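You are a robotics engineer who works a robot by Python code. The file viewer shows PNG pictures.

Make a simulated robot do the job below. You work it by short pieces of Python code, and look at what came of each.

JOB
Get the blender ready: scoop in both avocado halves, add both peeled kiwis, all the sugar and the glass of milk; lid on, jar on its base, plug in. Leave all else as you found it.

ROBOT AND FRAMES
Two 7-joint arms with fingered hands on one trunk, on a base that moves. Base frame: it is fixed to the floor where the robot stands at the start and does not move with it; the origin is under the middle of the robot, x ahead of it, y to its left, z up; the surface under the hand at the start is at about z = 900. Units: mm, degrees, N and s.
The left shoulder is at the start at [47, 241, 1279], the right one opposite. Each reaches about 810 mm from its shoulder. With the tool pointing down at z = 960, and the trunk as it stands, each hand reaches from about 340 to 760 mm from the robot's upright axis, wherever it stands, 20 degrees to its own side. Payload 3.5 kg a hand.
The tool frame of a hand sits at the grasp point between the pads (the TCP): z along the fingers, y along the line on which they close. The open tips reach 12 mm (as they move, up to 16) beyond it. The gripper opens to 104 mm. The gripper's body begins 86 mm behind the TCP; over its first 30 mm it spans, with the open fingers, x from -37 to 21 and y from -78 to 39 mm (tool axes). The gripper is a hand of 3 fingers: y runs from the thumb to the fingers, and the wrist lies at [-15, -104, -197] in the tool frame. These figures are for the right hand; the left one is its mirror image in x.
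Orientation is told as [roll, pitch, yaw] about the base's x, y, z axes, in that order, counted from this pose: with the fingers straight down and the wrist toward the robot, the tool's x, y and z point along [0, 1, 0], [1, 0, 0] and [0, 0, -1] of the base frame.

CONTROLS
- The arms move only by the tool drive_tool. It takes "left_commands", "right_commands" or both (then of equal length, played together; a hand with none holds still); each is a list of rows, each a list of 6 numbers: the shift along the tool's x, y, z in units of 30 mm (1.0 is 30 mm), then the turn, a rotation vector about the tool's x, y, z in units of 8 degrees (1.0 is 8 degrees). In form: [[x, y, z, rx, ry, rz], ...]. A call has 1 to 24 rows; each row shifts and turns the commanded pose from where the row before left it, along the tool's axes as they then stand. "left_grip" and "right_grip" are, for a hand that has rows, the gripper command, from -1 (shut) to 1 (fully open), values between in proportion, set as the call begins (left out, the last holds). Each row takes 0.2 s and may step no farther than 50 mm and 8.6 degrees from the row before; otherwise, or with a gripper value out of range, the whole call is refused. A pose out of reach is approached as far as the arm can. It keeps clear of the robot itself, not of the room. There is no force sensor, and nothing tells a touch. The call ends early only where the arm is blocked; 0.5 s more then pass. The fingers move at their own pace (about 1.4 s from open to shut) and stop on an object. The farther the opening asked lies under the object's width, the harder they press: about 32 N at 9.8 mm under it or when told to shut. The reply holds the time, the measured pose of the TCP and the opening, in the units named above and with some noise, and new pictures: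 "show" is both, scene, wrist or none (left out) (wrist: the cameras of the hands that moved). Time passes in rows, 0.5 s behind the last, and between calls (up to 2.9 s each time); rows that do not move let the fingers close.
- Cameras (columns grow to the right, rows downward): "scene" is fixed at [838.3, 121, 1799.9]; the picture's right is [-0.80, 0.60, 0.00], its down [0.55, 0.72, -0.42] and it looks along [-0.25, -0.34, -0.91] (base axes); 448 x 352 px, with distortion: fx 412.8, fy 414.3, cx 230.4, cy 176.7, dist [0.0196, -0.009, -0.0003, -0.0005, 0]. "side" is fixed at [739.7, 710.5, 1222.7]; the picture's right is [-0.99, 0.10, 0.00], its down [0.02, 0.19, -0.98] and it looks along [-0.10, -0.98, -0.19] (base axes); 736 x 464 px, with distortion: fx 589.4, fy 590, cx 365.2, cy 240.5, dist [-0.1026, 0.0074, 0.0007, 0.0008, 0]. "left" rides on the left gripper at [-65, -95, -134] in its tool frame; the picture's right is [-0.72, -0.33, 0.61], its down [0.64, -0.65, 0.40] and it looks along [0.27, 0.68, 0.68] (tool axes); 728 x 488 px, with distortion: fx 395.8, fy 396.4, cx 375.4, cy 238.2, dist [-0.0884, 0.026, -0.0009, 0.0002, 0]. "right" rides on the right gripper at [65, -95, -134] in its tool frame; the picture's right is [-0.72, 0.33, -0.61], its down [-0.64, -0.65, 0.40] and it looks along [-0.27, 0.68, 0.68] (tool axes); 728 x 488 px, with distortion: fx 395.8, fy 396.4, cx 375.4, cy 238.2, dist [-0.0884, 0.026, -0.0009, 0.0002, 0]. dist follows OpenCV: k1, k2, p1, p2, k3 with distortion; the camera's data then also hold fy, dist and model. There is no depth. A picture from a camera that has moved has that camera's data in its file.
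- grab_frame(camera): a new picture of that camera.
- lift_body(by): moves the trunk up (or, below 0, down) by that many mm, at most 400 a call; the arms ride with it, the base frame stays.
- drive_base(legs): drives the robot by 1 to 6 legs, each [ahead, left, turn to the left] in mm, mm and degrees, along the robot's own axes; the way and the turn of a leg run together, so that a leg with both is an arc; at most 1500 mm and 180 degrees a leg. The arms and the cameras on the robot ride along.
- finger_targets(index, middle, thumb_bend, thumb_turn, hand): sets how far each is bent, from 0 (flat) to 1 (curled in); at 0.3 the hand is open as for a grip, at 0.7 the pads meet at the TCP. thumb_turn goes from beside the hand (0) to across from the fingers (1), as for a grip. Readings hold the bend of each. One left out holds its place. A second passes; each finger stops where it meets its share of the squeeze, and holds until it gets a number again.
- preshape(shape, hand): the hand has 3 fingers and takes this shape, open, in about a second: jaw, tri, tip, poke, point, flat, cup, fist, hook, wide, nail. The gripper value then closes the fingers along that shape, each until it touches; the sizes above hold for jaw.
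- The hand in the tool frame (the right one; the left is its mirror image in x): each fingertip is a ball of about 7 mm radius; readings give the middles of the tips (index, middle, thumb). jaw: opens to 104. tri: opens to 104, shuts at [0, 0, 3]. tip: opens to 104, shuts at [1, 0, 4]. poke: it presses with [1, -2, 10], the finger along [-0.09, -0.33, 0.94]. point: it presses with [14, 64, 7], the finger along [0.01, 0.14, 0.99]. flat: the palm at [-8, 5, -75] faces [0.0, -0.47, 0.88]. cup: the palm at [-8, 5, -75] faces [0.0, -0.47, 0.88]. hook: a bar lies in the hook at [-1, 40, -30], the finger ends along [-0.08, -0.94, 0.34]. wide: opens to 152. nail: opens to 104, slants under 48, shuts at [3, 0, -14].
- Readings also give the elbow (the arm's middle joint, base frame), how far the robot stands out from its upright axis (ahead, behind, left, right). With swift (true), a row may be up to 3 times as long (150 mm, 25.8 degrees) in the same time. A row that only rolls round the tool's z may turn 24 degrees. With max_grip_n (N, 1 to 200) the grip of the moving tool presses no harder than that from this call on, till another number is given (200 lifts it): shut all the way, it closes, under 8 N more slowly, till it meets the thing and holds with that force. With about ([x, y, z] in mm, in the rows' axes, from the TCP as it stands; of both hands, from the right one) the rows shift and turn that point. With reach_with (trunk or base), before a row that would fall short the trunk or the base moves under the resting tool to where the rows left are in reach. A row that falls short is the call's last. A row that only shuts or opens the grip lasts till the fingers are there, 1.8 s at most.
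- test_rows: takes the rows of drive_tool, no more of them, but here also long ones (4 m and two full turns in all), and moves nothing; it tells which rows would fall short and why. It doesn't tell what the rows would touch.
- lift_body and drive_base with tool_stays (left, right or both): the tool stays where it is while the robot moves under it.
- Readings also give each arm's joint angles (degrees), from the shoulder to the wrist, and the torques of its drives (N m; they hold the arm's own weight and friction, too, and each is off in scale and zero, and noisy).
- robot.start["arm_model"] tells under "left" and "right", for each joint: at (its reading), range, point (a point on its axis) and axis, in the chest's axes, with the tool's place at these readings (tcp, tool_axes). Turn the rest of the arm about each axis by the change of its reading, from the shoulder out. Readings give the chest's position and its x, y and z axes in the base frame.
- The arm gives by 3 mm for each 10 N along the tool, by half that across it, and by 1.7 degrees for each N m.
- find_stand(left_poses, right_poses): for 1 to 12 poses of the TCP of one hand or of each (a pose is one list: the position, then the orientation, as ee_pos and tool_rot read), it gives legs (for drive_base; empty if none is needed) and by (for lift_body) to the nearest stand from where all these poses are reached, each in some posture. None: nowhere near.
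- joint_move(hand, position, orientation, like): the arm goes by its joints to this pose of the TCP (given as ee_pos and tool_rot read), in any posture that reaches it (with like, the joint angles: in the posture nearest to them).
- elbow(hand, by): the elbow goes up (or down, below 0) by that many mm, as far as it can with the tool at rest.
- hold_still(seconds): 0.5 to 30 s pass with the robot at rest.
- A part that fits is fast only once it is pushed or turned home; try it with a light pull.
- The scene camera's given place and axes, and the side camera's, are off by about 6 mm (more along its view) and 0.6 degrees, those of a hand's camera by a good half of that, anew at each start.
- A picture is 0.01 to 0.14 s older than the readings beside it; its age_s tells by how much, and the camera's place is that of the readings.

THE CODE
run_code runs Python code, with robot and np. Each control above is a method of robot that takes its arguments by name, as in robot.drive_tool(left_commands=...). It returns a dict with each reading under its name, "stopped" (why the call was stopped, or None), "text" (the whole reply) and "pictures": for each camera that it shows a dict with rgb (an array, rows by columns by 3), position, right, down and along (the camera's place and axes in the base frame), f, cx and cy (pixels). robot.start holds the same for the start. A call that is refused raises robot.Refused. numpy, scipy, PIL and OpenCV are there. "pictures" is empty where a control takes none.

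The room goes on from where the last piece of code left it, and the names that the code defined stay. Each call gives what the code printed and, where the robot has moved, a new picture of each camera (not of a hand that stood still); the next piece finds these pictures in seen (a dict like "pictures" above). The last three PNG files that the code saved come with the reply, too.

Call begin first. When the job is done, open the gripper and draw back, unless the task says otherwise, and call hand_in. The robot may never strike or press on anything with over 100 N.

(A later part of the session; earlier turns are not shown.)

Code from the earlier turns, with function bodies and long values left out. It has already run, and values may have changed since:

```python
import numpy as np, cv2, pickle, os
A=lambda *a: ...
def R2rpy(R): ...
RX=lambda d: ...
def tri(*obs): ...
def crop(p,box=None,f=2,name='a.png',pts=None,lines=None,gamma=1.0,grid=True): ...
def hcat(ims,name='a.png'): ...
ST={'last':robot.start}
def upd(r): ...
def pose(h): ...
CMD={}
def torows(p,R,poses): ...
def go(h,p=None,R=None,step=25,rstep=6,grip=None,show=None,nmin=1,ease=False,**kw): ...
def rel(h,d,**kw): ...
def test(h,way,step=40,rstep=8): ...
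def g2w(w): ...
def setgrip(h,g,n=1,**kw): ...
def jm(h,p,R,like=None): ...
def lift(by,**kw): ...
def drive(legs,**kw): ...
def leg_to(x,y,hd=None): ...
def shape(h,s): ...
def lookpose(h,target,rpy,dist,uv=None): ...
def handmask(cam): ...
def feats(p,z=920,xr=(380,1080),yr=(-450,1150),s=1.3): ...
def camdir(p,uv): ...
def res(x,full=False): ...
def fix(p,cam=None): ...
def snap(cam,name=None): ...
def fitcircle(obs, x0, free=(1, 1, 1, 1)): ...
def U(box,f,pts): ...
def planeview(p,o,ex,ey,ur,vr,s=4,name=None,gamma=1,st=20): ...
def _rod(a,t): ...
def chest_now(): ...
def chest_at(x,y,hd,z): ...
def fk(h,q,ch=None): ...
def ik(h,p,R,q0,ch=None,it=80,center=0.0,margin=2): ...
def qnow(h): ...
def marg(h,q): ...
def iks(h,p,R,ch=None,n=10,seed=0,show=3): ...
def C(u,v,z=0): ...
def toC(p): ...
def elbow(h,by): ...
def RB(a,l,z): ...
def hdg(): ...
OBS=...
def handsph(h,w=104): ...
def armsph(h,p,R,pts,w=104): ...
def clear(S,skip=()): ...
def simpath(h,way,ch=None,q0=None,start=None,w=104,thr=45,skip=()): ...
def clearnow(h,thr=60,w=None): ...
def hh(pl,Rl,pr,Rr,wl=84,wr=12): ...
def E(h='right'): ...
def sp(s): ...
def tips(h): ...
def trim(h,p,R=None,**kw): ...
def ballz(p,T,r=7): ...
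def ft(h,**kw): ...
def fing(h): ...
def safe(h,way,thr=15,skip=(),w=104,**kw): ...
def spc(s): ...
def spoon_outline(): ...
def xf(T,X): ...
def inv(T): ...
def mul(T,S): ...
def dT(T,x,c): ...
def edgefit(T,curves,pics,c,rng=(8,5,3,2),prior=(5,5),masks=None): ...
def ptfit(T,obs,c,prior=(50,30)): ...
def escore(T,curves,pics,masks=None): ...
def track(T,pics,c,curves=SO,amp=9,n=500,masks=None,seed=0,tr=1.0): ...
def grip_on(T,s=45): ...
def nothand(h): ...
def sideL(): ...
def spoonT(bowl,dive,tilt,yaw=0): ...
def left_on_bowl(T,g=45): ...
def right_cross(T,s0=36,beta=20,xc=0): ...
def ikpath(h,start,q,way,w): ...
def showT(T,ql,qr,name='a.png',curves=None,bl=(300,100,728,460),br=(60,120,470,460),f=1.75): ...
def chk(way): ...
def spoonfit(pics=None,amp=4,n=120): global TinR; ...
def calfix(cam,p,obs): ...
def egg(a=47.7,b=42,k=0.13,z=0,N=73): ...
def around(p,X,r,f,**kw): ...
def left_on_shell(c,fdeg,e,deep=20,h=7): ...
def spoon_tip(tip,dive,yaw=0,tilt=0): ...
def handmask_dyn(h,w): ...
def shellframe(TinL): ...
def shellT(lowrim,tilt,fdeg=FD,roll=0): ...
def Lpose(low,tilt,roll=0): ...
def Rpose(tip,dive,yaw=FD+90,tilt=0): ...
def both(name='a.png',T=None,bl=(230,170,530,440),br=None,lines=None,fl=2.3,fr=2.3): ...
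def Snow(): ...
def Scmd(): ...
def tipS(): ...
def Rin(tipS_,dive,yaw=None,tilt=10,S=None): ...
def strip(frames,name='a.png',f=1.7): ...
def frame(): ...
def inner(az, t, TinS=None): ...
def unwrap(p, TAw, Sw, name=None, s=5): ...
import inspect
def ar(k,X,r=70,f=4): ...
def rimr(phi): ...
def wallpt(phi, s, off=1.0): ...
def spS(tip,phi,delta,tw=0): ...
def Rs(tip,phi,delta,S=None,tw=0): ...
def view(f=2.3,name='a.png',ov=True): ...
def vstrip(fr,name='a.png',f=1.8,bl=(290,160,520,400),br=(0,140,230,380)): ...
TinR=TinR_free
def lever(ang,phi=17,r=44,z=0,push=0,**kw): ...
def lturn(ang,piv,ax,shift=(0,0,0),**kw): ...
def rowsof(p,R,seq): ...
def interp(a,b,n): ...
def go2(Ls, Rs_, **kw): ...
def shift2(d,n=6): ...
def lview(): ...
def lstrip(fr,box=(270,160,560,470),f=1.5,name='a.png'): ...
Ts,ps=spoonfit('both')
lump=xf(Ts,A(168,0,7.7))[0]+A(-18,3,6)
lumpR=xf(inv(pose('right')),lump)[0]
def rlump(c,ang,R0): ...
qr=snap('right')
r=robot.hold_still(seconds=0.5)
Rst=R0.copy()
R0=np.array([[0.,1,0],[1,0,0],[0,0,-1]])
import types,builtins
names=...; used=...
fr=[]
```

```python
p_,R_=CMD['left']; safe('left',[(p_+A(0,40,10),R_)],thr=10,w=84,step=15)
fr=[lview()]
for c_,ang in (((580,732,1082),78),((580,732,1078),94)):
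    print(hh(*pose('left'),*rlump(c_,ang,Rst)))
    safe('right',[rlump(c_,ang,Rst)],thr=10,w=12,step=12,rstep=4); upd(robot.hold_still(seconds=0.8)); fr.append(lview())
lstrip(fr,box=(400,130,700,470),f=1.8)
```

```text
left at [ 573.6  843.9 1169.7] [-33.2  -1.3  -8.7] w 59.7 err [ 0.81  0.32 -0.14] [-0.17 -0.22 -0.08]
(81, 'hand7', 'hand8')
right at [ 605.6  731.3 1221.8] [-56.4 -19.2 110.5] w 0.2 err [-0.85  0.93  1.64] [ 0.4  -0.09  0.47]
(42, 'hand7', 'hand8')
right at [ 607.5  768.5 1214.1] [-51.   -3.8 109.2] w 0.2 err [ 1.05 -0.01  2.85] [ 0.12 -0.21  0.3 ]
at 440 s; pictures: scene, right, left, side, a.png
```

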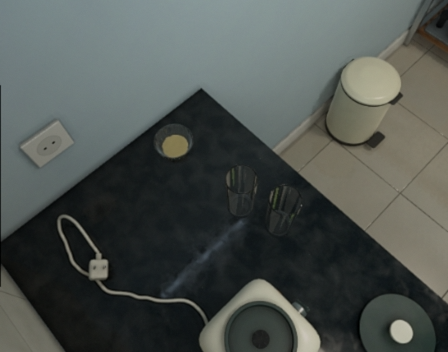

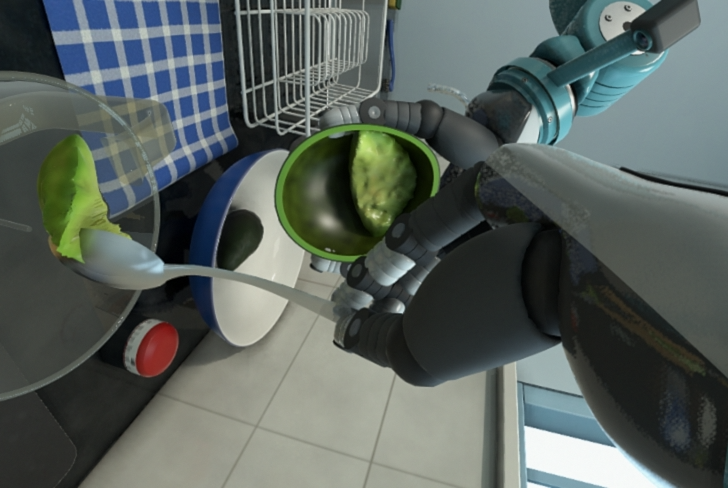

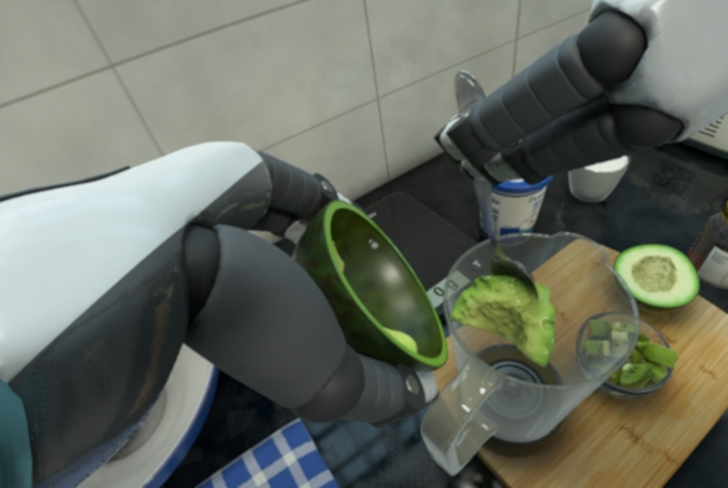

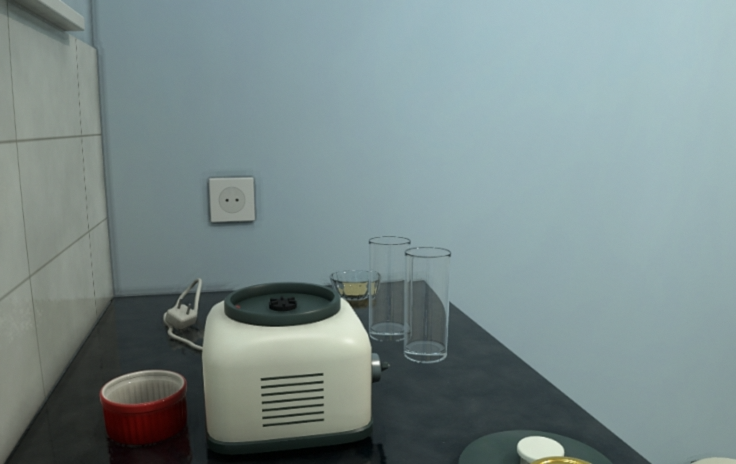

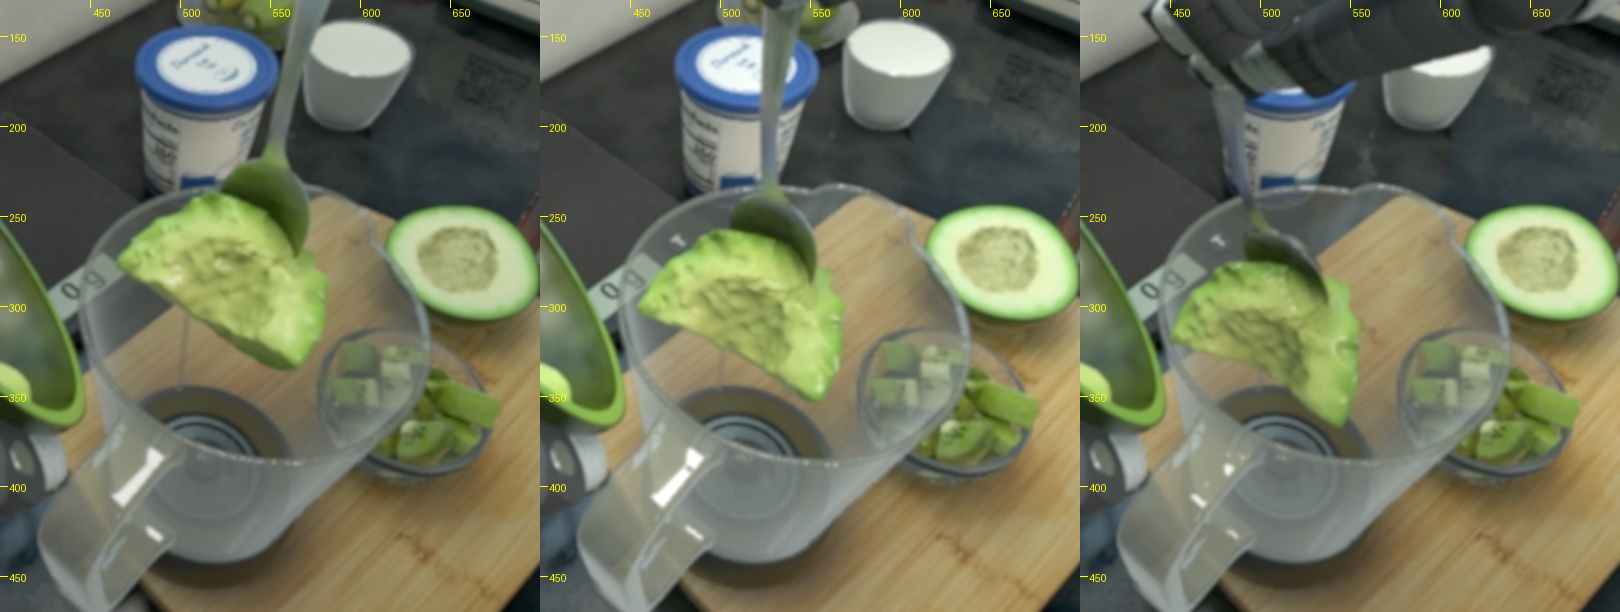

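```python
upd(robot.hold_still(seconds=4)); fr=[lview()]
safe('right',[rlump((580,732,1070),76,Rst)],thr=10,w=12,step=12,rstep=4); fr.append(lview())
def shake(h,d,n=3,swift=False,pause=0):
    Rm=CMD[h][1]; v=(Rm.T@A(d)/30).tolist(); dn=v+[0,0,0]; up=[-x_ for x_ in v]+[0,0,0]
    rows=([dn,up]+[[0]*6]*pause)*n
    r=robot.drive_tool(**{h+'_commands':rows},**({'swift':True} if swift else {})); upd(r); print(r['stopped'],pose(h)[0]-CMD[h][0]); return r
shake('right',(0,0,-35),3); fr.append(lview())
lstrip(fr,box=(400,130,700,470),f=1.8)
```

```text
right at [ 607.1  726.1 1210.7] [-57.  -21.  110.4] w 0.2 err [0.65 0.55 2.69] [0.28 0.   0.16]
None [0.05 1.15 2.49]
at 447 s; pictures: scene, right, side, a.png
```

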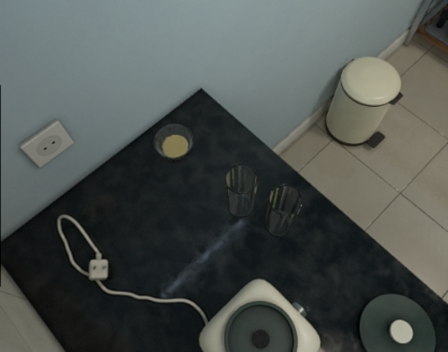

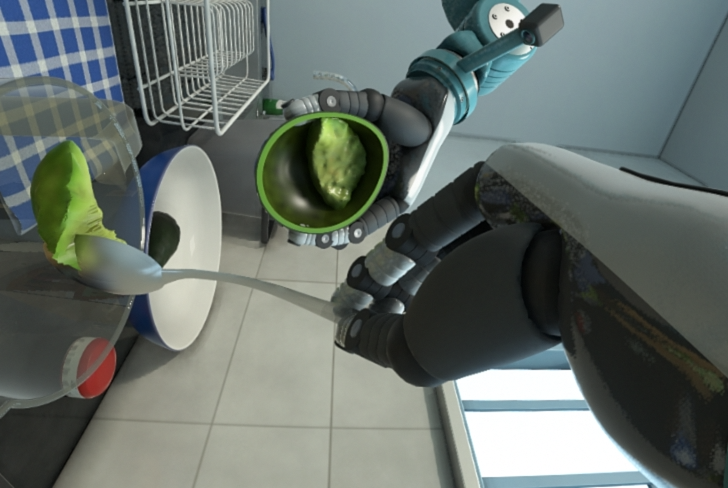

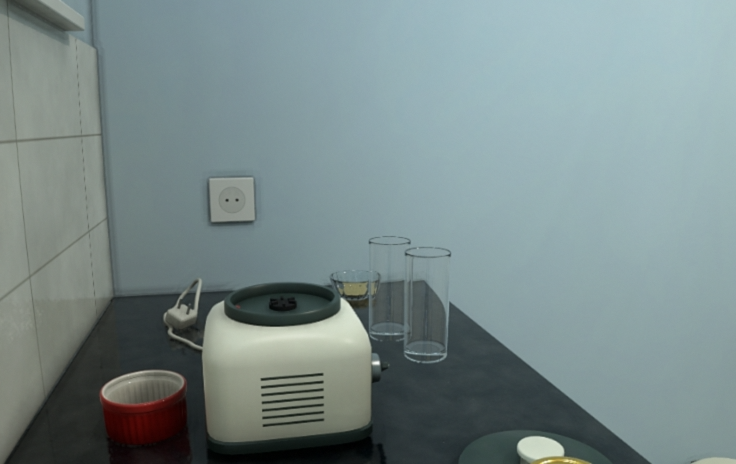

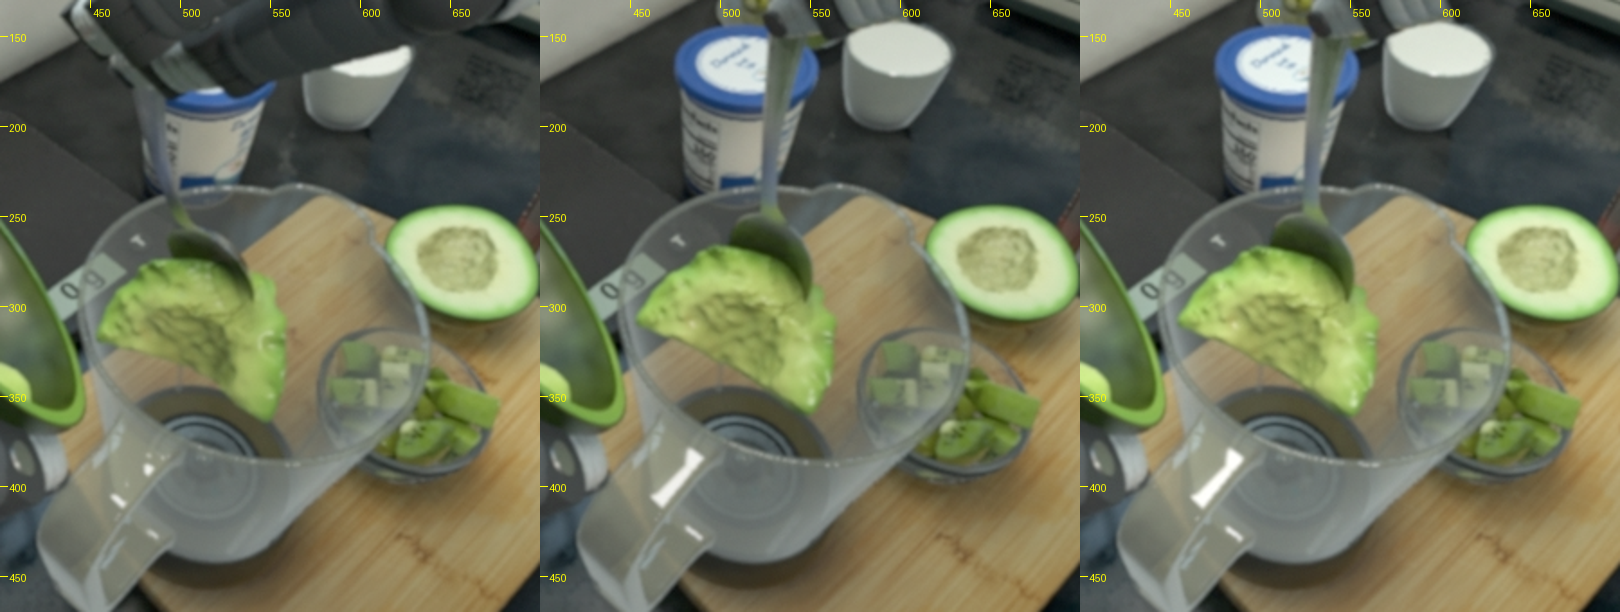

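```python
lo=rlump((580,731,1030),76,Rst); q_,e_=ik('right',*lo,qnow('right')); print(e_,{k:v for k,v in clear(armsph('right',*lo,fk('right',q_)[2],12)).items() if v[0]<70})
go('right',*rlump((580,731,1098),76,Rst),step=12); fr=[lview()]
shake('right',(0,0,-68),2,swift=True); fr.append(lview())
lstrip(fr,box=(400,130,700,470),f=2.2)
```

```text
0.013194397778696654 {'jar': (60, 'hand11')}
right at [ 607.6  724.4 1238.5] [-57.  -20.9 110.4] w 0.2 err [ 1.15 -0.15  2.49] [ 0.19 -0.03  0.16]
None [-0.55  1.45  1.59]
at 450 s; pictures: scene, right, side, a.png
```

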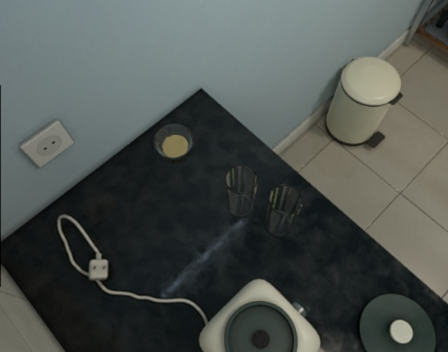

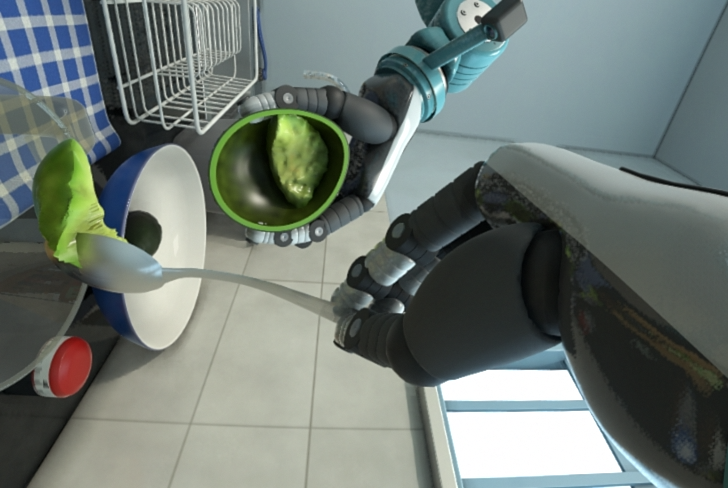

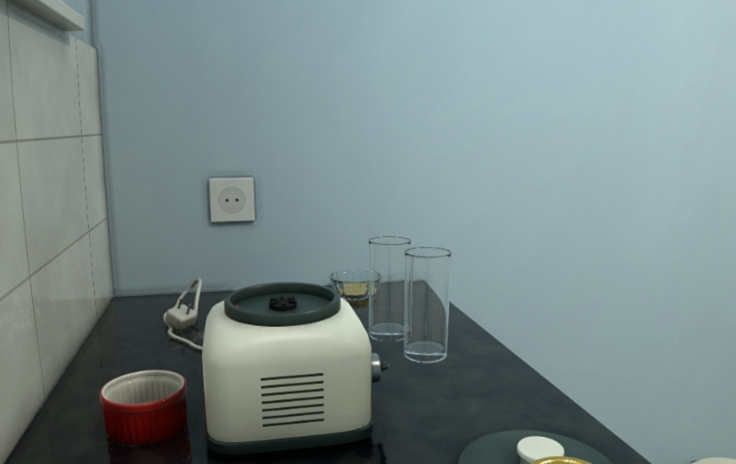

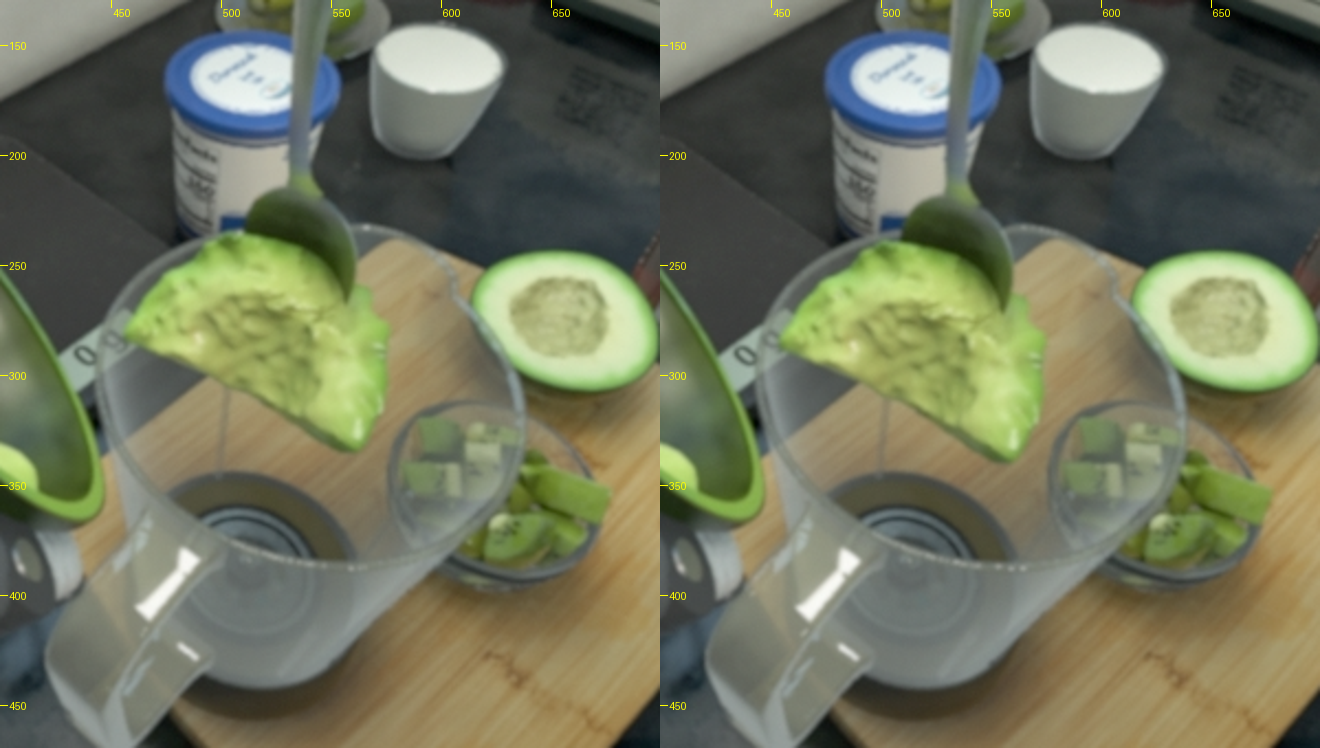

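```python
fr=[]
for c_ in ((580,731,1010),(566,739,1010),(556,745,1012),(553,747,1035)):
    safe('right',[rlump(c_,78,Rst)],thr=8,w=12,step=10); fr.append(lview())
lstrip(fr,box=(400,190,660,470),f=1.7)
```

```text
right at [ 605.9  728.9 1149.6] [-56.2 -19.  110.2] w 0.2 err [-0.55 -0.47  1.44] [0.15 0.02 0.24]
right at [ 592.9  738.4 1149.5] [-56.  -19.  110.3] w 0.2 err [0.45 1.03 1.34] [0.08 0.2  0.4 ]
right at [ 582.   742.9 1151.4] [-56.  -19.  110.3] w 0.2 err [-0.45 -0.47  1.24] [0.08 0.2  0.4 ]
right at [ 578.8  745.3 1174.6] [-56.1 -18.9 110.1] w 0.2 err [-0.65 -0.07  1.44] [0.02 0.08 0.17]
at 455 s; pictures: scene, right, side, a.png
```

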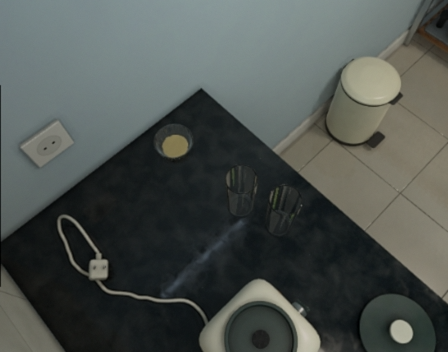

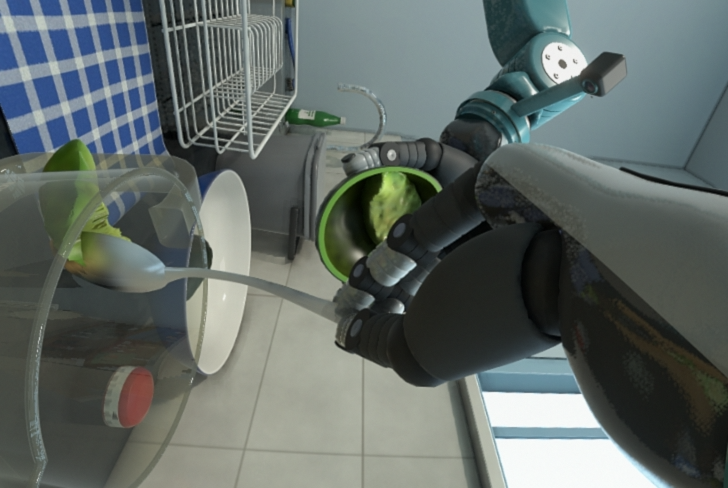

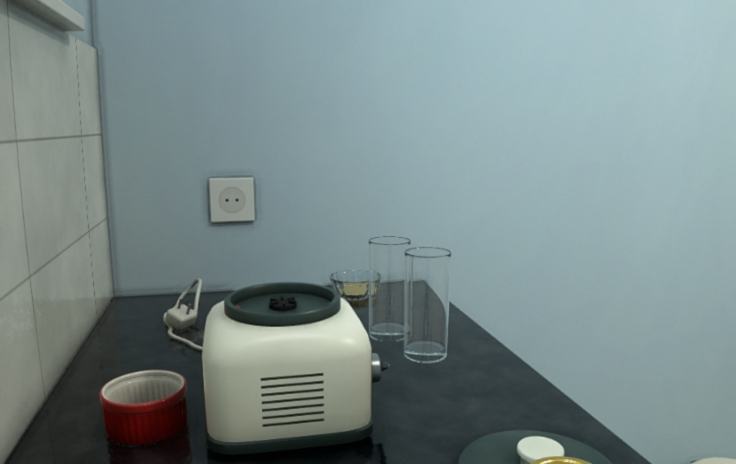

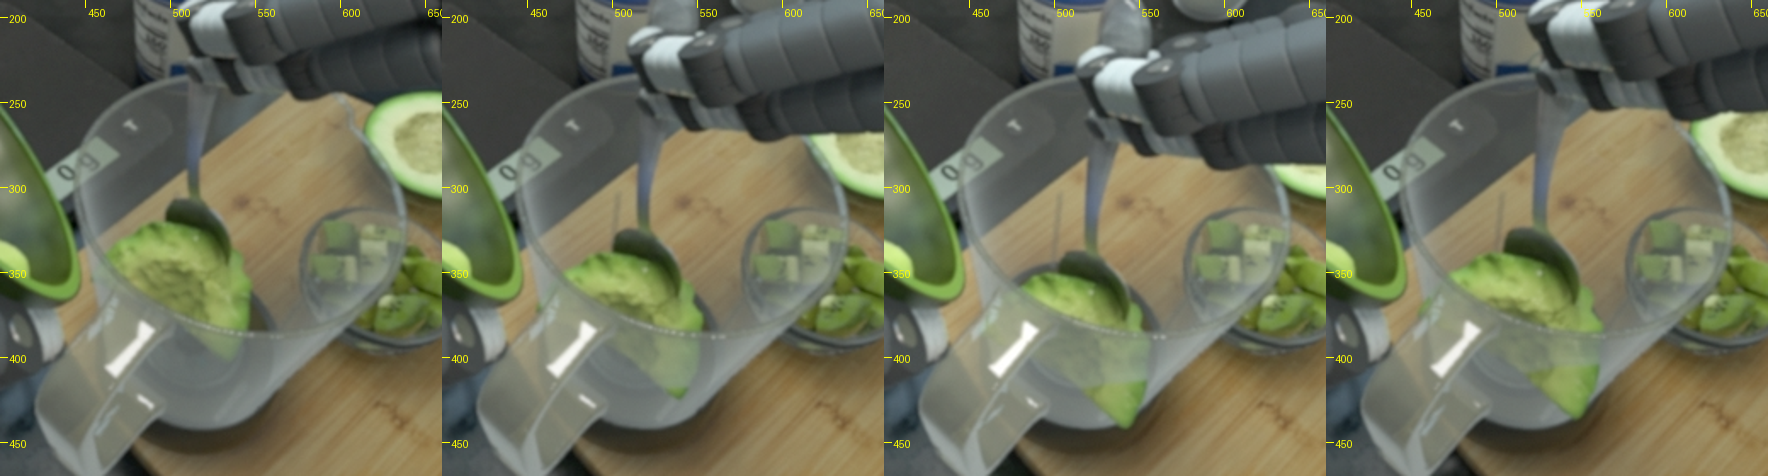

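```python
fr=[]; frr=[]
for c_ in ((572,752,1030),(574,768,1030),(574,778,1030),(574,784,1045)):
    safe('right',[rlump(c_,78,Rst)],thr=8,w=12,step=8); fr.append(lview()); frr.append(snap('right')); print(hh(*pose('left'),*pose('right')))
lstrip(fr,box=(400,190,660,470),f=1.7); lstrip(frr,box=(0,100,260,380),f=1.7,name='b.png')
```

```text
right at [ 598.4  751.4 1170. ] [-56.2 -19.1 110.1] w 0.2 err [-0.05  1.03  1.84] [0.24 0.06 0.14]
(46, 'hand8', 'hand8')
right at [ 601.1  768.7 1169.8] [-56.2 -19.1 110.1] w 0.2 err [0.65 2.33 1.64] [0.24 0.06 0.14]
(29, 'hand8', 'hand8')
right at [ 602.7  776.6 1169.3] [-56.1 -19.  110.2] w 0.2 err [2.25 0.23 1.14] [0.12 0.11 0.27]
(21, 'hand8', 'hand8')
right at [ 601.   784.5 1183.6] [-56.1 -19.  110.2] w 0.2 err [0.55 2.13 0.44] [0.12 0.11 0.27]
(19, 'hand8', 'hand8')
at 459 s; pictures: scene, right, side, a.png, b.png
```

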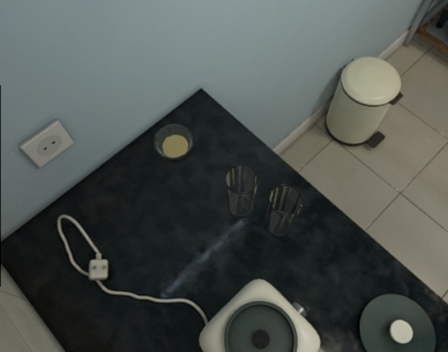

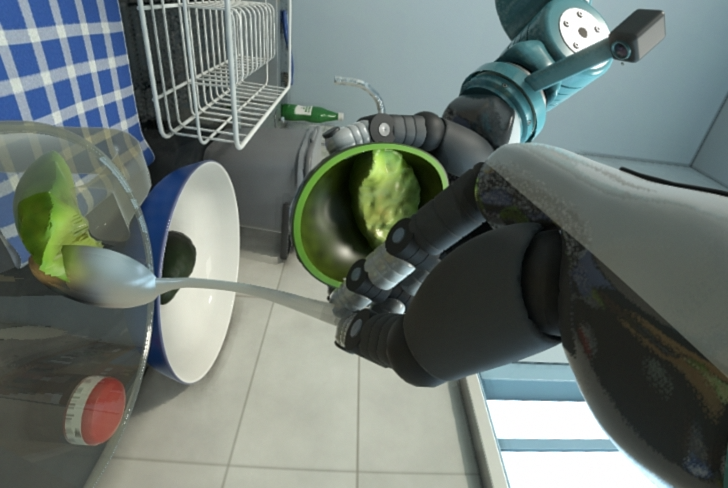

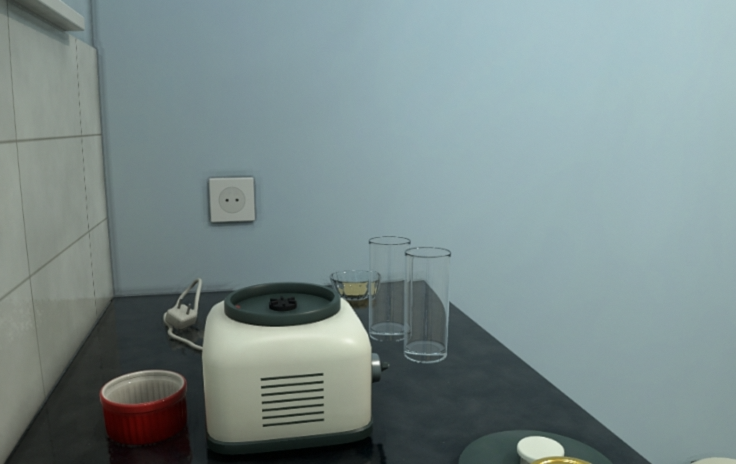

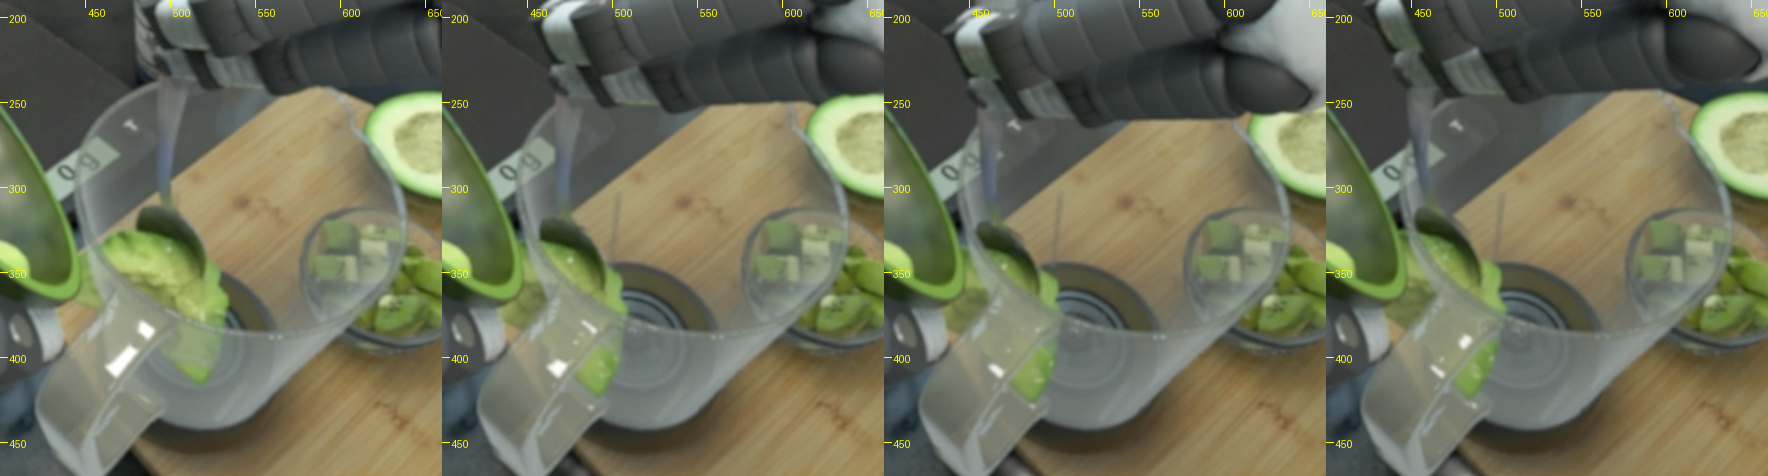

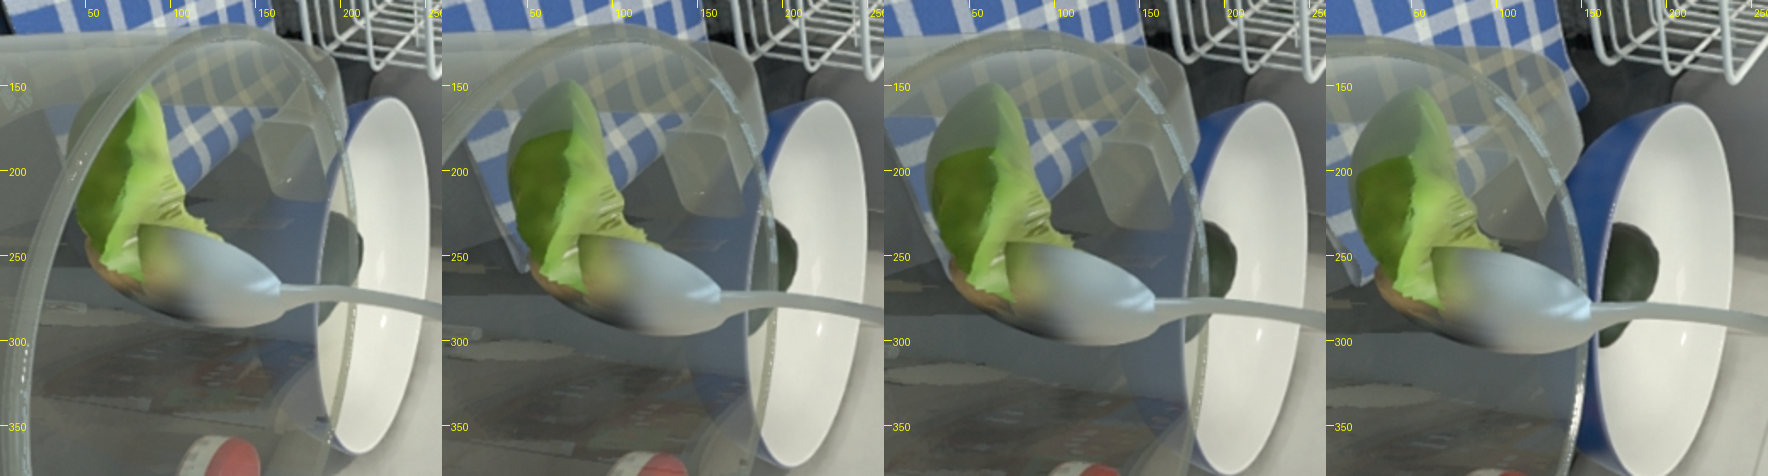

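```python
safe('right',[rlump((578,735,1040),78,Rst)],thr=8,w=12,step=12)
p_,R_=CMD['left']; safe('left',[(p_+A(0,35,15),R_)],thr=10,w=84,step=15)
for ang in (78,88,96):
    for z_ in (985,965):
        lo=rlump((578,733,z_),ang,Rst); q_,e_=ik('right',*lo,qnow('right')); print(ang,z_,round(e_,1),{k:v for k,v in clear(armsph('right',*lo,fk('right',q_)[2],12)).items() if v[0]<50},hh(*pose('left'),*lo), np.round(lo[0]))
ql=snap('left'); qr=snap('right')
print([ (k,v) for k,v in OBS.items() if k.startswith('jar')])
print([(s_[0],np.round(xf(inv(pose('right')),s_[1])[0]),s_[2]) if isinstance(s_[0],str) else s_ for s_ in armsph('right',*pose('right'),fk('right',qnow('right'))[2],12)][:16])
```

```text
right at [ 605.2  734.4 1180.3] [-56.1 -19.1 110.3] w 0.2 err [0.75 1.03 2.14] [0.21 0.15 0.37]
left at [ 574.9  878.5 1185. ] [-33.2  -1.3  -8.7] w 59.3 err [ 2.11 -0.08  0.16] [-0.17 -0.22 -0.08]
78 985 0.0 {'jar': (16, 'hand11')} (104, 'hand8', 'hand7') [ 604.  731. 1123.]
78 965 0.1 {'jar': (-4, 'hand11')} (110, 'hand8', 'hand6') [ 604.  731. 1103.]
88 985 0.1 {'jar': (15, 'hand8')} (81, 'hand8', 'hand6') [ 604.  755. 1121.]
88 965 0.1 {'jar': (-5, 'hand8'), 'jarh': (37, 'hand7')} (87, 'hand8', 'hand6') [ 604.  755. 1101.]
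96 985 0.0 {'jar': (9, 'hand8'), 'jarh': (36, 'hand7')} (65, 'hand8', 'hand6') [ 604.  774. 1117.]
96 965 0.0 {'jar': (-11, 'hand8'), 'jarh': (19, 'hand7')} (73, 'hand8', 'hand6') [ 604.  774. 1097.]
[('jar', (580.5, 734.3, 66, 1093)), ('jarh', (553, 828, 20, 1085))]
[(array([ 508.17,  550.86, 1261.46]), 48, 'hand0'), (array([ 521.34,  587.01, 1250.1 ]), 42, 'hand1'), (array([ 532.13,  623.18, 1239.33]), 40, 'hand2'), (array([ 541.35,  659.63, 1232.36]), 32, 'hand3'), (array([ 544.62,  693.81, 1228.63]), 30, 'hand4'), (array([ 548.68,  724.29, 1226.54]), 26, 'hand5'), (array([ 561.84,  748.52, 1218.07]), 21, 'hand6'), (array([ 585.41,  749.4 , 1199.59]), 17, 'hand7'), (array([ 604.82,  747.18, 1184.14]), 15, 'hand8'), (array([ 568.32,  667.97, 1204.13]), 22, 'hand9'), (array([ 590.33,  692.22, 1188.71]), 14, 'hand10'), (array([ 611.72,  722.91, 1174.26]), 9, 'hand11'), (array([ 494.38,  583.09, 1166.46]), 24, 'hand12'), (array([ 506.33,  587.91, 1202.06]), 14, 'hand13'), (array([ 334.3 ,  344.1 , 1334.61]), np.float64(52.0), 'fore0.0'), (array([ 368.85,  385.59, 1319.84]), np.float64(50.4), 'fore0.2')]
at 462 s; pictures: scene, right, left, side
```

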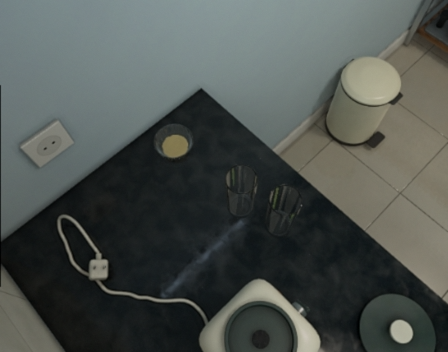

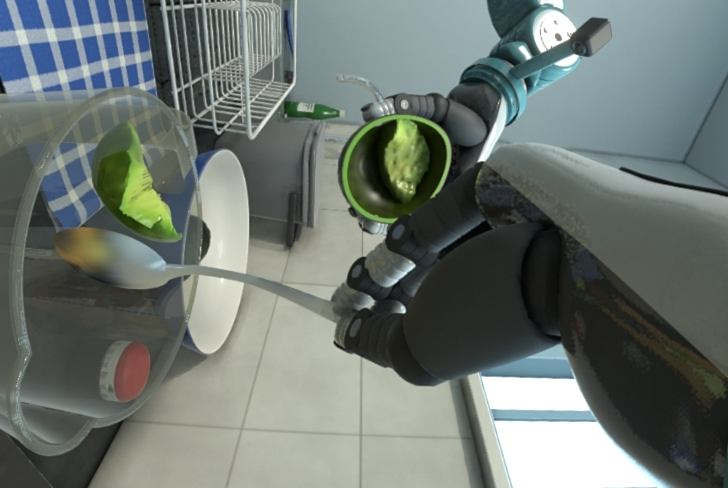

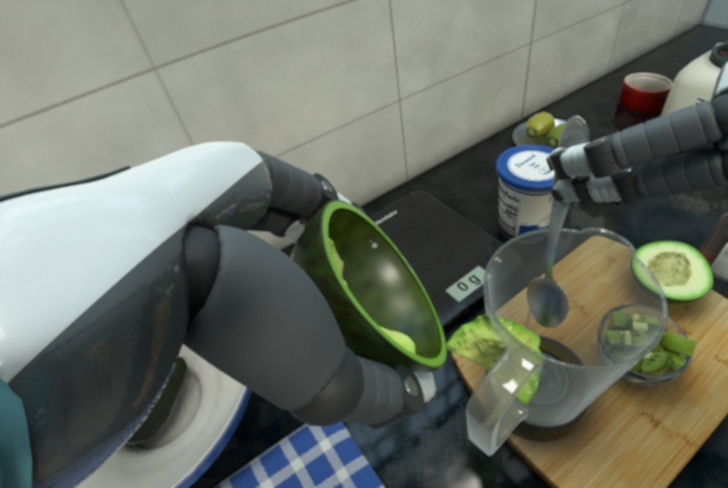

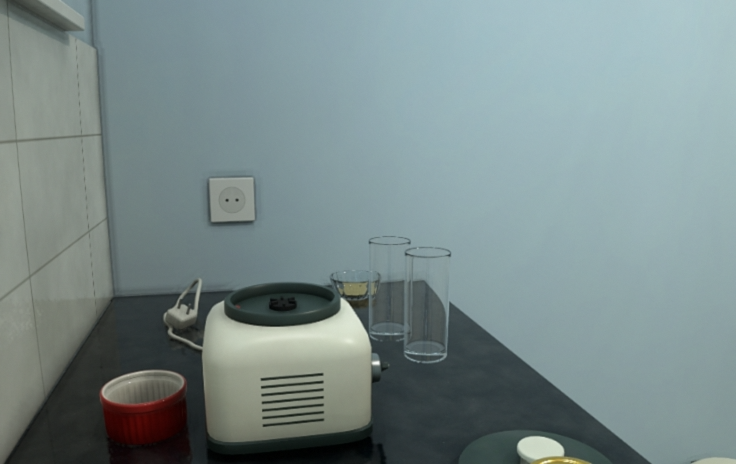

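```python
l0,r0_=ql,qr
upd(robot.hold_still(seconds=3)); ql=snap('left'); qr=snap('right')
hcat([crop(l0,(420,210,680,470),2,None,gamma=.8),crop(ql,(420,210,680,470),2,None,gamma=.8),crop(qr,(20,60,280,320),2,None,gamma=.8)],'a.png')
```

```text
at 465 s; pictures: scene, side, a.png
```

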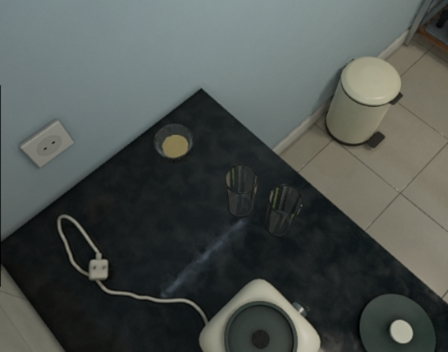

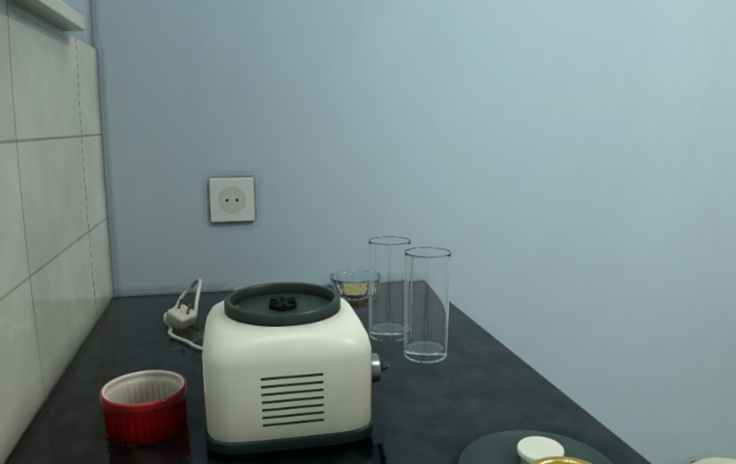

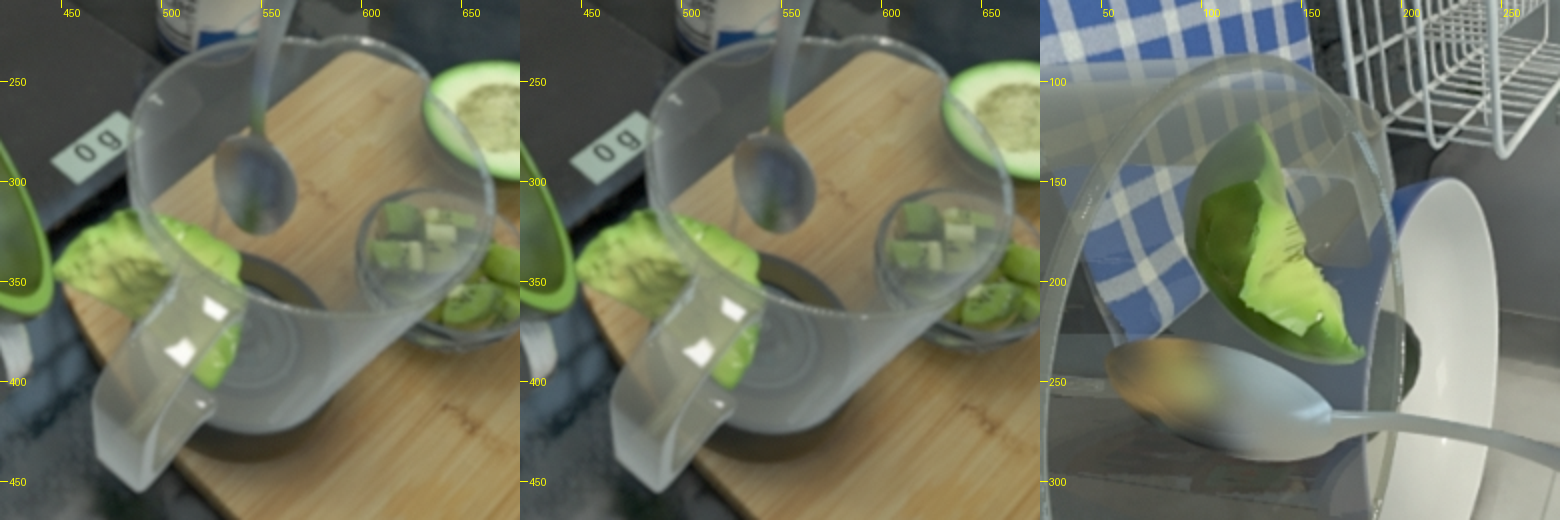

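```python
print(tri([ql,qr],[(520,335),(130,190)]))
Ts,ps=spoonfit('both'); print(xf(Ts,A(168,0,7.7)),Ts[1])
Rv=rlump((0,0,0),74,Rst)[1]
def rtip(t,Rm=None):
    Rm=Rv if Rm is None else Rm; return (A(t)-Rm@xf(TinR,A(168,0,7.7))[0],Rm)
safe('right',[rtip((585,735,1100)),rtip((578,776,1100))],thr=8,w=12,step=15); print(hh(*pose('left'),*pose('right')))
fr=[lview()]; frr=[snap('right')]
for t_ in ((578,776,1070),(578,775,1050),(578,773,1030)):
    safe('right',[rtip(t_)],thr=8,w=12,step=6); fr.append(lview()); frr.append(snap('right'))
lstrip(fr,box=(420,210,680,470),f=1.7); lstrip(frr,box=(0,100,260,380),f=1.7,name='b.png')
```

```text
Traceback (most recent call last):
  File "code121", line 2, in <module>
    print(tri([ql,qr],[(520,335),(130,190)]))
          ~~~^^^^^^^^^^^^^^^^^^^^^^^^^^^^^^^
TypeError: float() argument must be a string or a real number, not 'dict'
at 465 s; pictures: none, as the robot has not moved
```

```python
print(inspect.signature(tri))
try: print(tri([(ql,(520,335)),(qr,(130,190))]))
except Exception as e: print(e)
Ts,ps=spoonfit('both'); print(xf(Ts,A(168,0,7.7)),Ts[1])
Rv=rlump((0,0,0),74,Rst)[1]
def rtip(t,Rm=None):
    Rm=Rv if Rm is None else Rm; return (A(t)-Rm@xf(TinR,A(168,0,7.7))[0],Rm)
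safe('right',[rtip((585,735,1100)),rtip((578,776,1100))],thr=8,w=12,step=15); print(hh(*pose('left'),*pose('right')))
fr=[lview()]; frr=[snap('right')]
for t_ in ((578,776,1070),(578,775,1050),(578,773,1030)):
    safe('right',[rtip(t_)],thr=8,w=12,step=6); fr.append(lview()); frr.append(snap('right'))
lstrip(fr,box=(420,210,680,470),f=1.7); lstrip(frr,box=(0,100,260,380),f=1.7,name='b.png')
```

```text
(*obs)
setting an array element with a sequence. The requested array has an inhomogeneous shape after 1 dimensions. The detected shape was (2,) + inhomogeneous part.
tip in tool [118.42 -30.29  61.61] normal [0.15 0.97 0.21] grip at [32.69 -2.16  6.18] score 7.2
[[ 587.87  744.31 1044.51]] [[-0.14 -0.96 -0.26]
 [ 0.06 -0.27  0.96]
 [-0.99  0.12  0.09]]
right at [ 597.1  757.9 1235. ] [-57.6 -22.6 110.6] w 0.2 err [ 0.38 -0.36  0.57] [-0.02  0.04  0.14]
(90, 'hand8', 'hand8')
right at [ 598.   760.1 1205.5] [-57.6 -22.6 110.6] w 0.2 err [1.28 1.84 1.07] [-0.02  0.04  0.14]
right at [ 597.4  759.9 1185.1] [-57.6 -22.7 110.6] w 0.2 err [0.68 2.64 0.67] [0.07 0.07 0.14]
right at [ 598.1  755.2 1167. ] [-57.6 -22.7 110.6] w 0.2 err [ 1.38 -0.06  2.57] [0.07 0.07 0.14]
at 470 s; pictures: scene, right, side, a.png, b.png
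```

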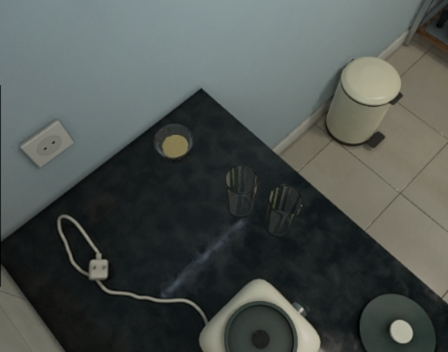

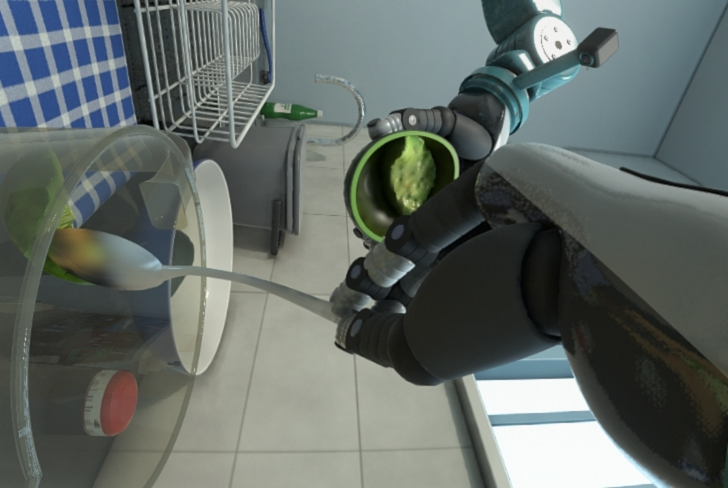

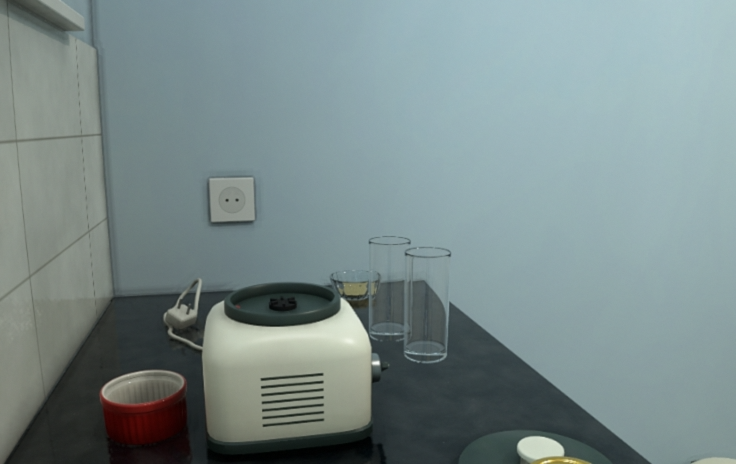

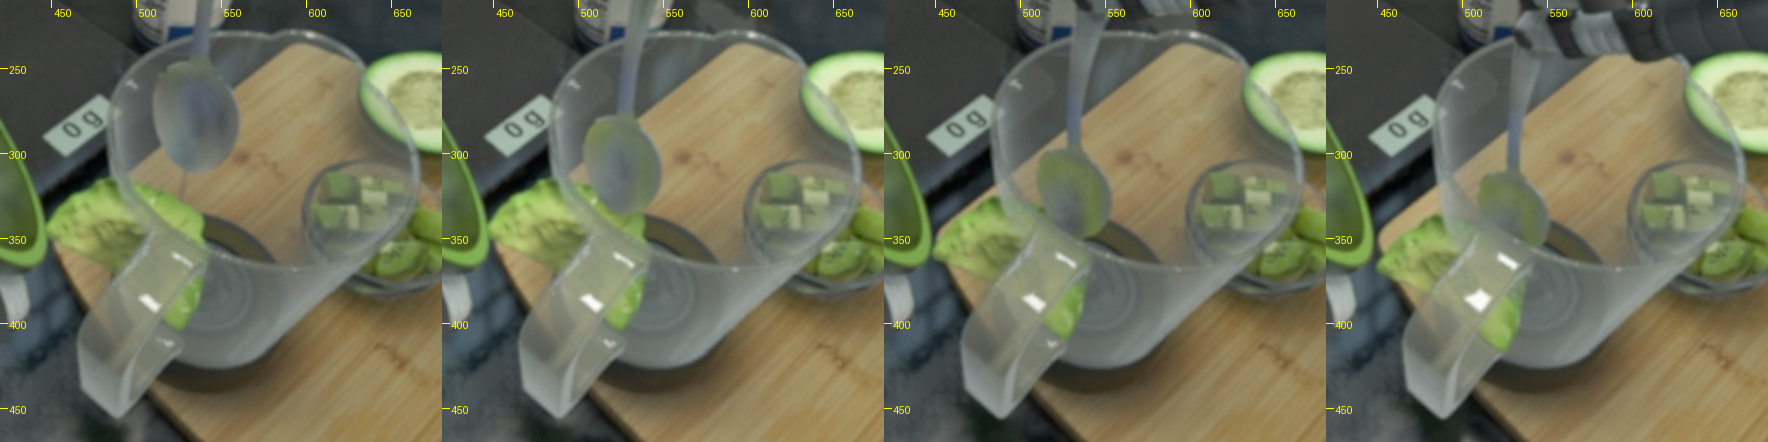

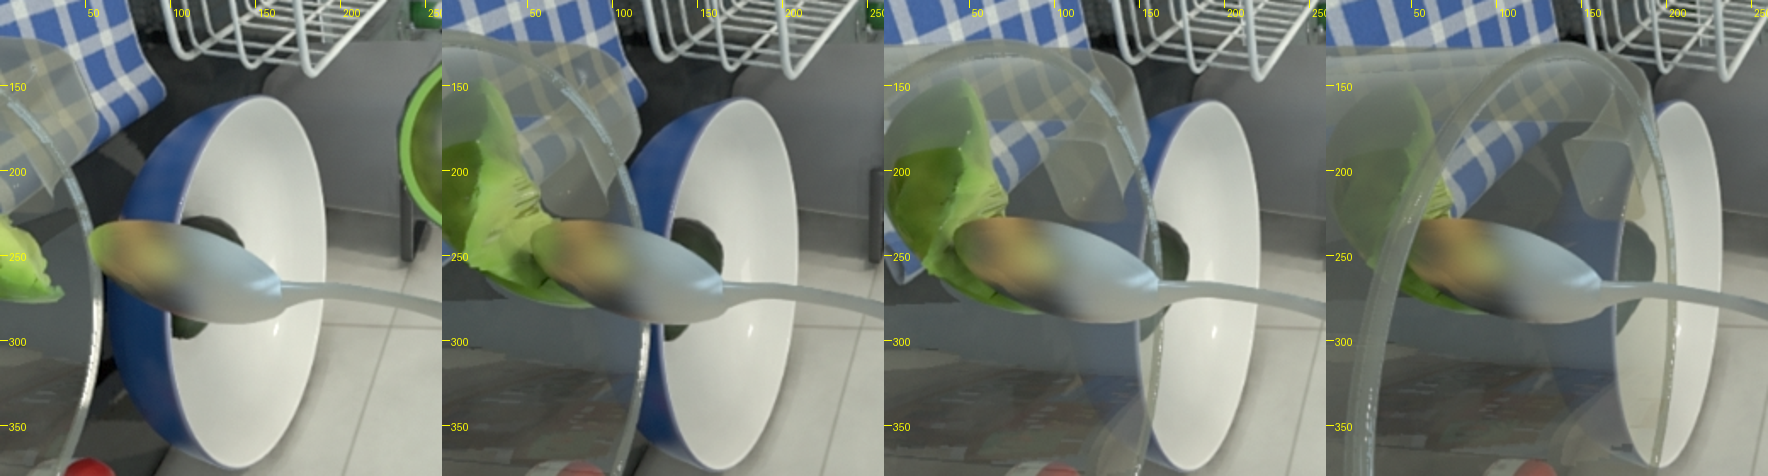

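```python
fr=[]; frr=[]
for t_ in ((580,750,1020),(584,728,1005),(584,728,988),(584,728,975)):
    safe('right',[rtip(t_)],thr=0,w=12,step=6); fr.append(lview()); frr.append(snap('right'))
lstrip(fr,box=(420,210,680,470),f=1.7); lstrip(frr,box=(0,100,260,380),f=1.7,name='b.png')
```

```text
right at [ 600.3  731.7 1156.7] [-57.8 -22.7 110.6] w 0.2 err [ 1.58 -0.56  2.27] [ 0.14 -0.1   0.06]
right at [ 603.7  710.1 1140.4] [-57.8 -22.7 110.6] w 0.2 err [ 0.98 -0.16  0.97] [ 0.14 -0.1   0.06]
right at [ 604.3  710.3 1124.8] [-57.8 -22.5 110.8] w 0.2 err [1.58 0.04 2.37] [-0.05 -0.17  0.26]
right at [ 603.2  708.7 1110.8] [-57.6 -22.6 110.7] w 0.2 err [ 0.48 -1.56  1.37] [-0.02  0.04  0.24]
at 475 s; pictures: scene, right, side, a.png, b.png
```

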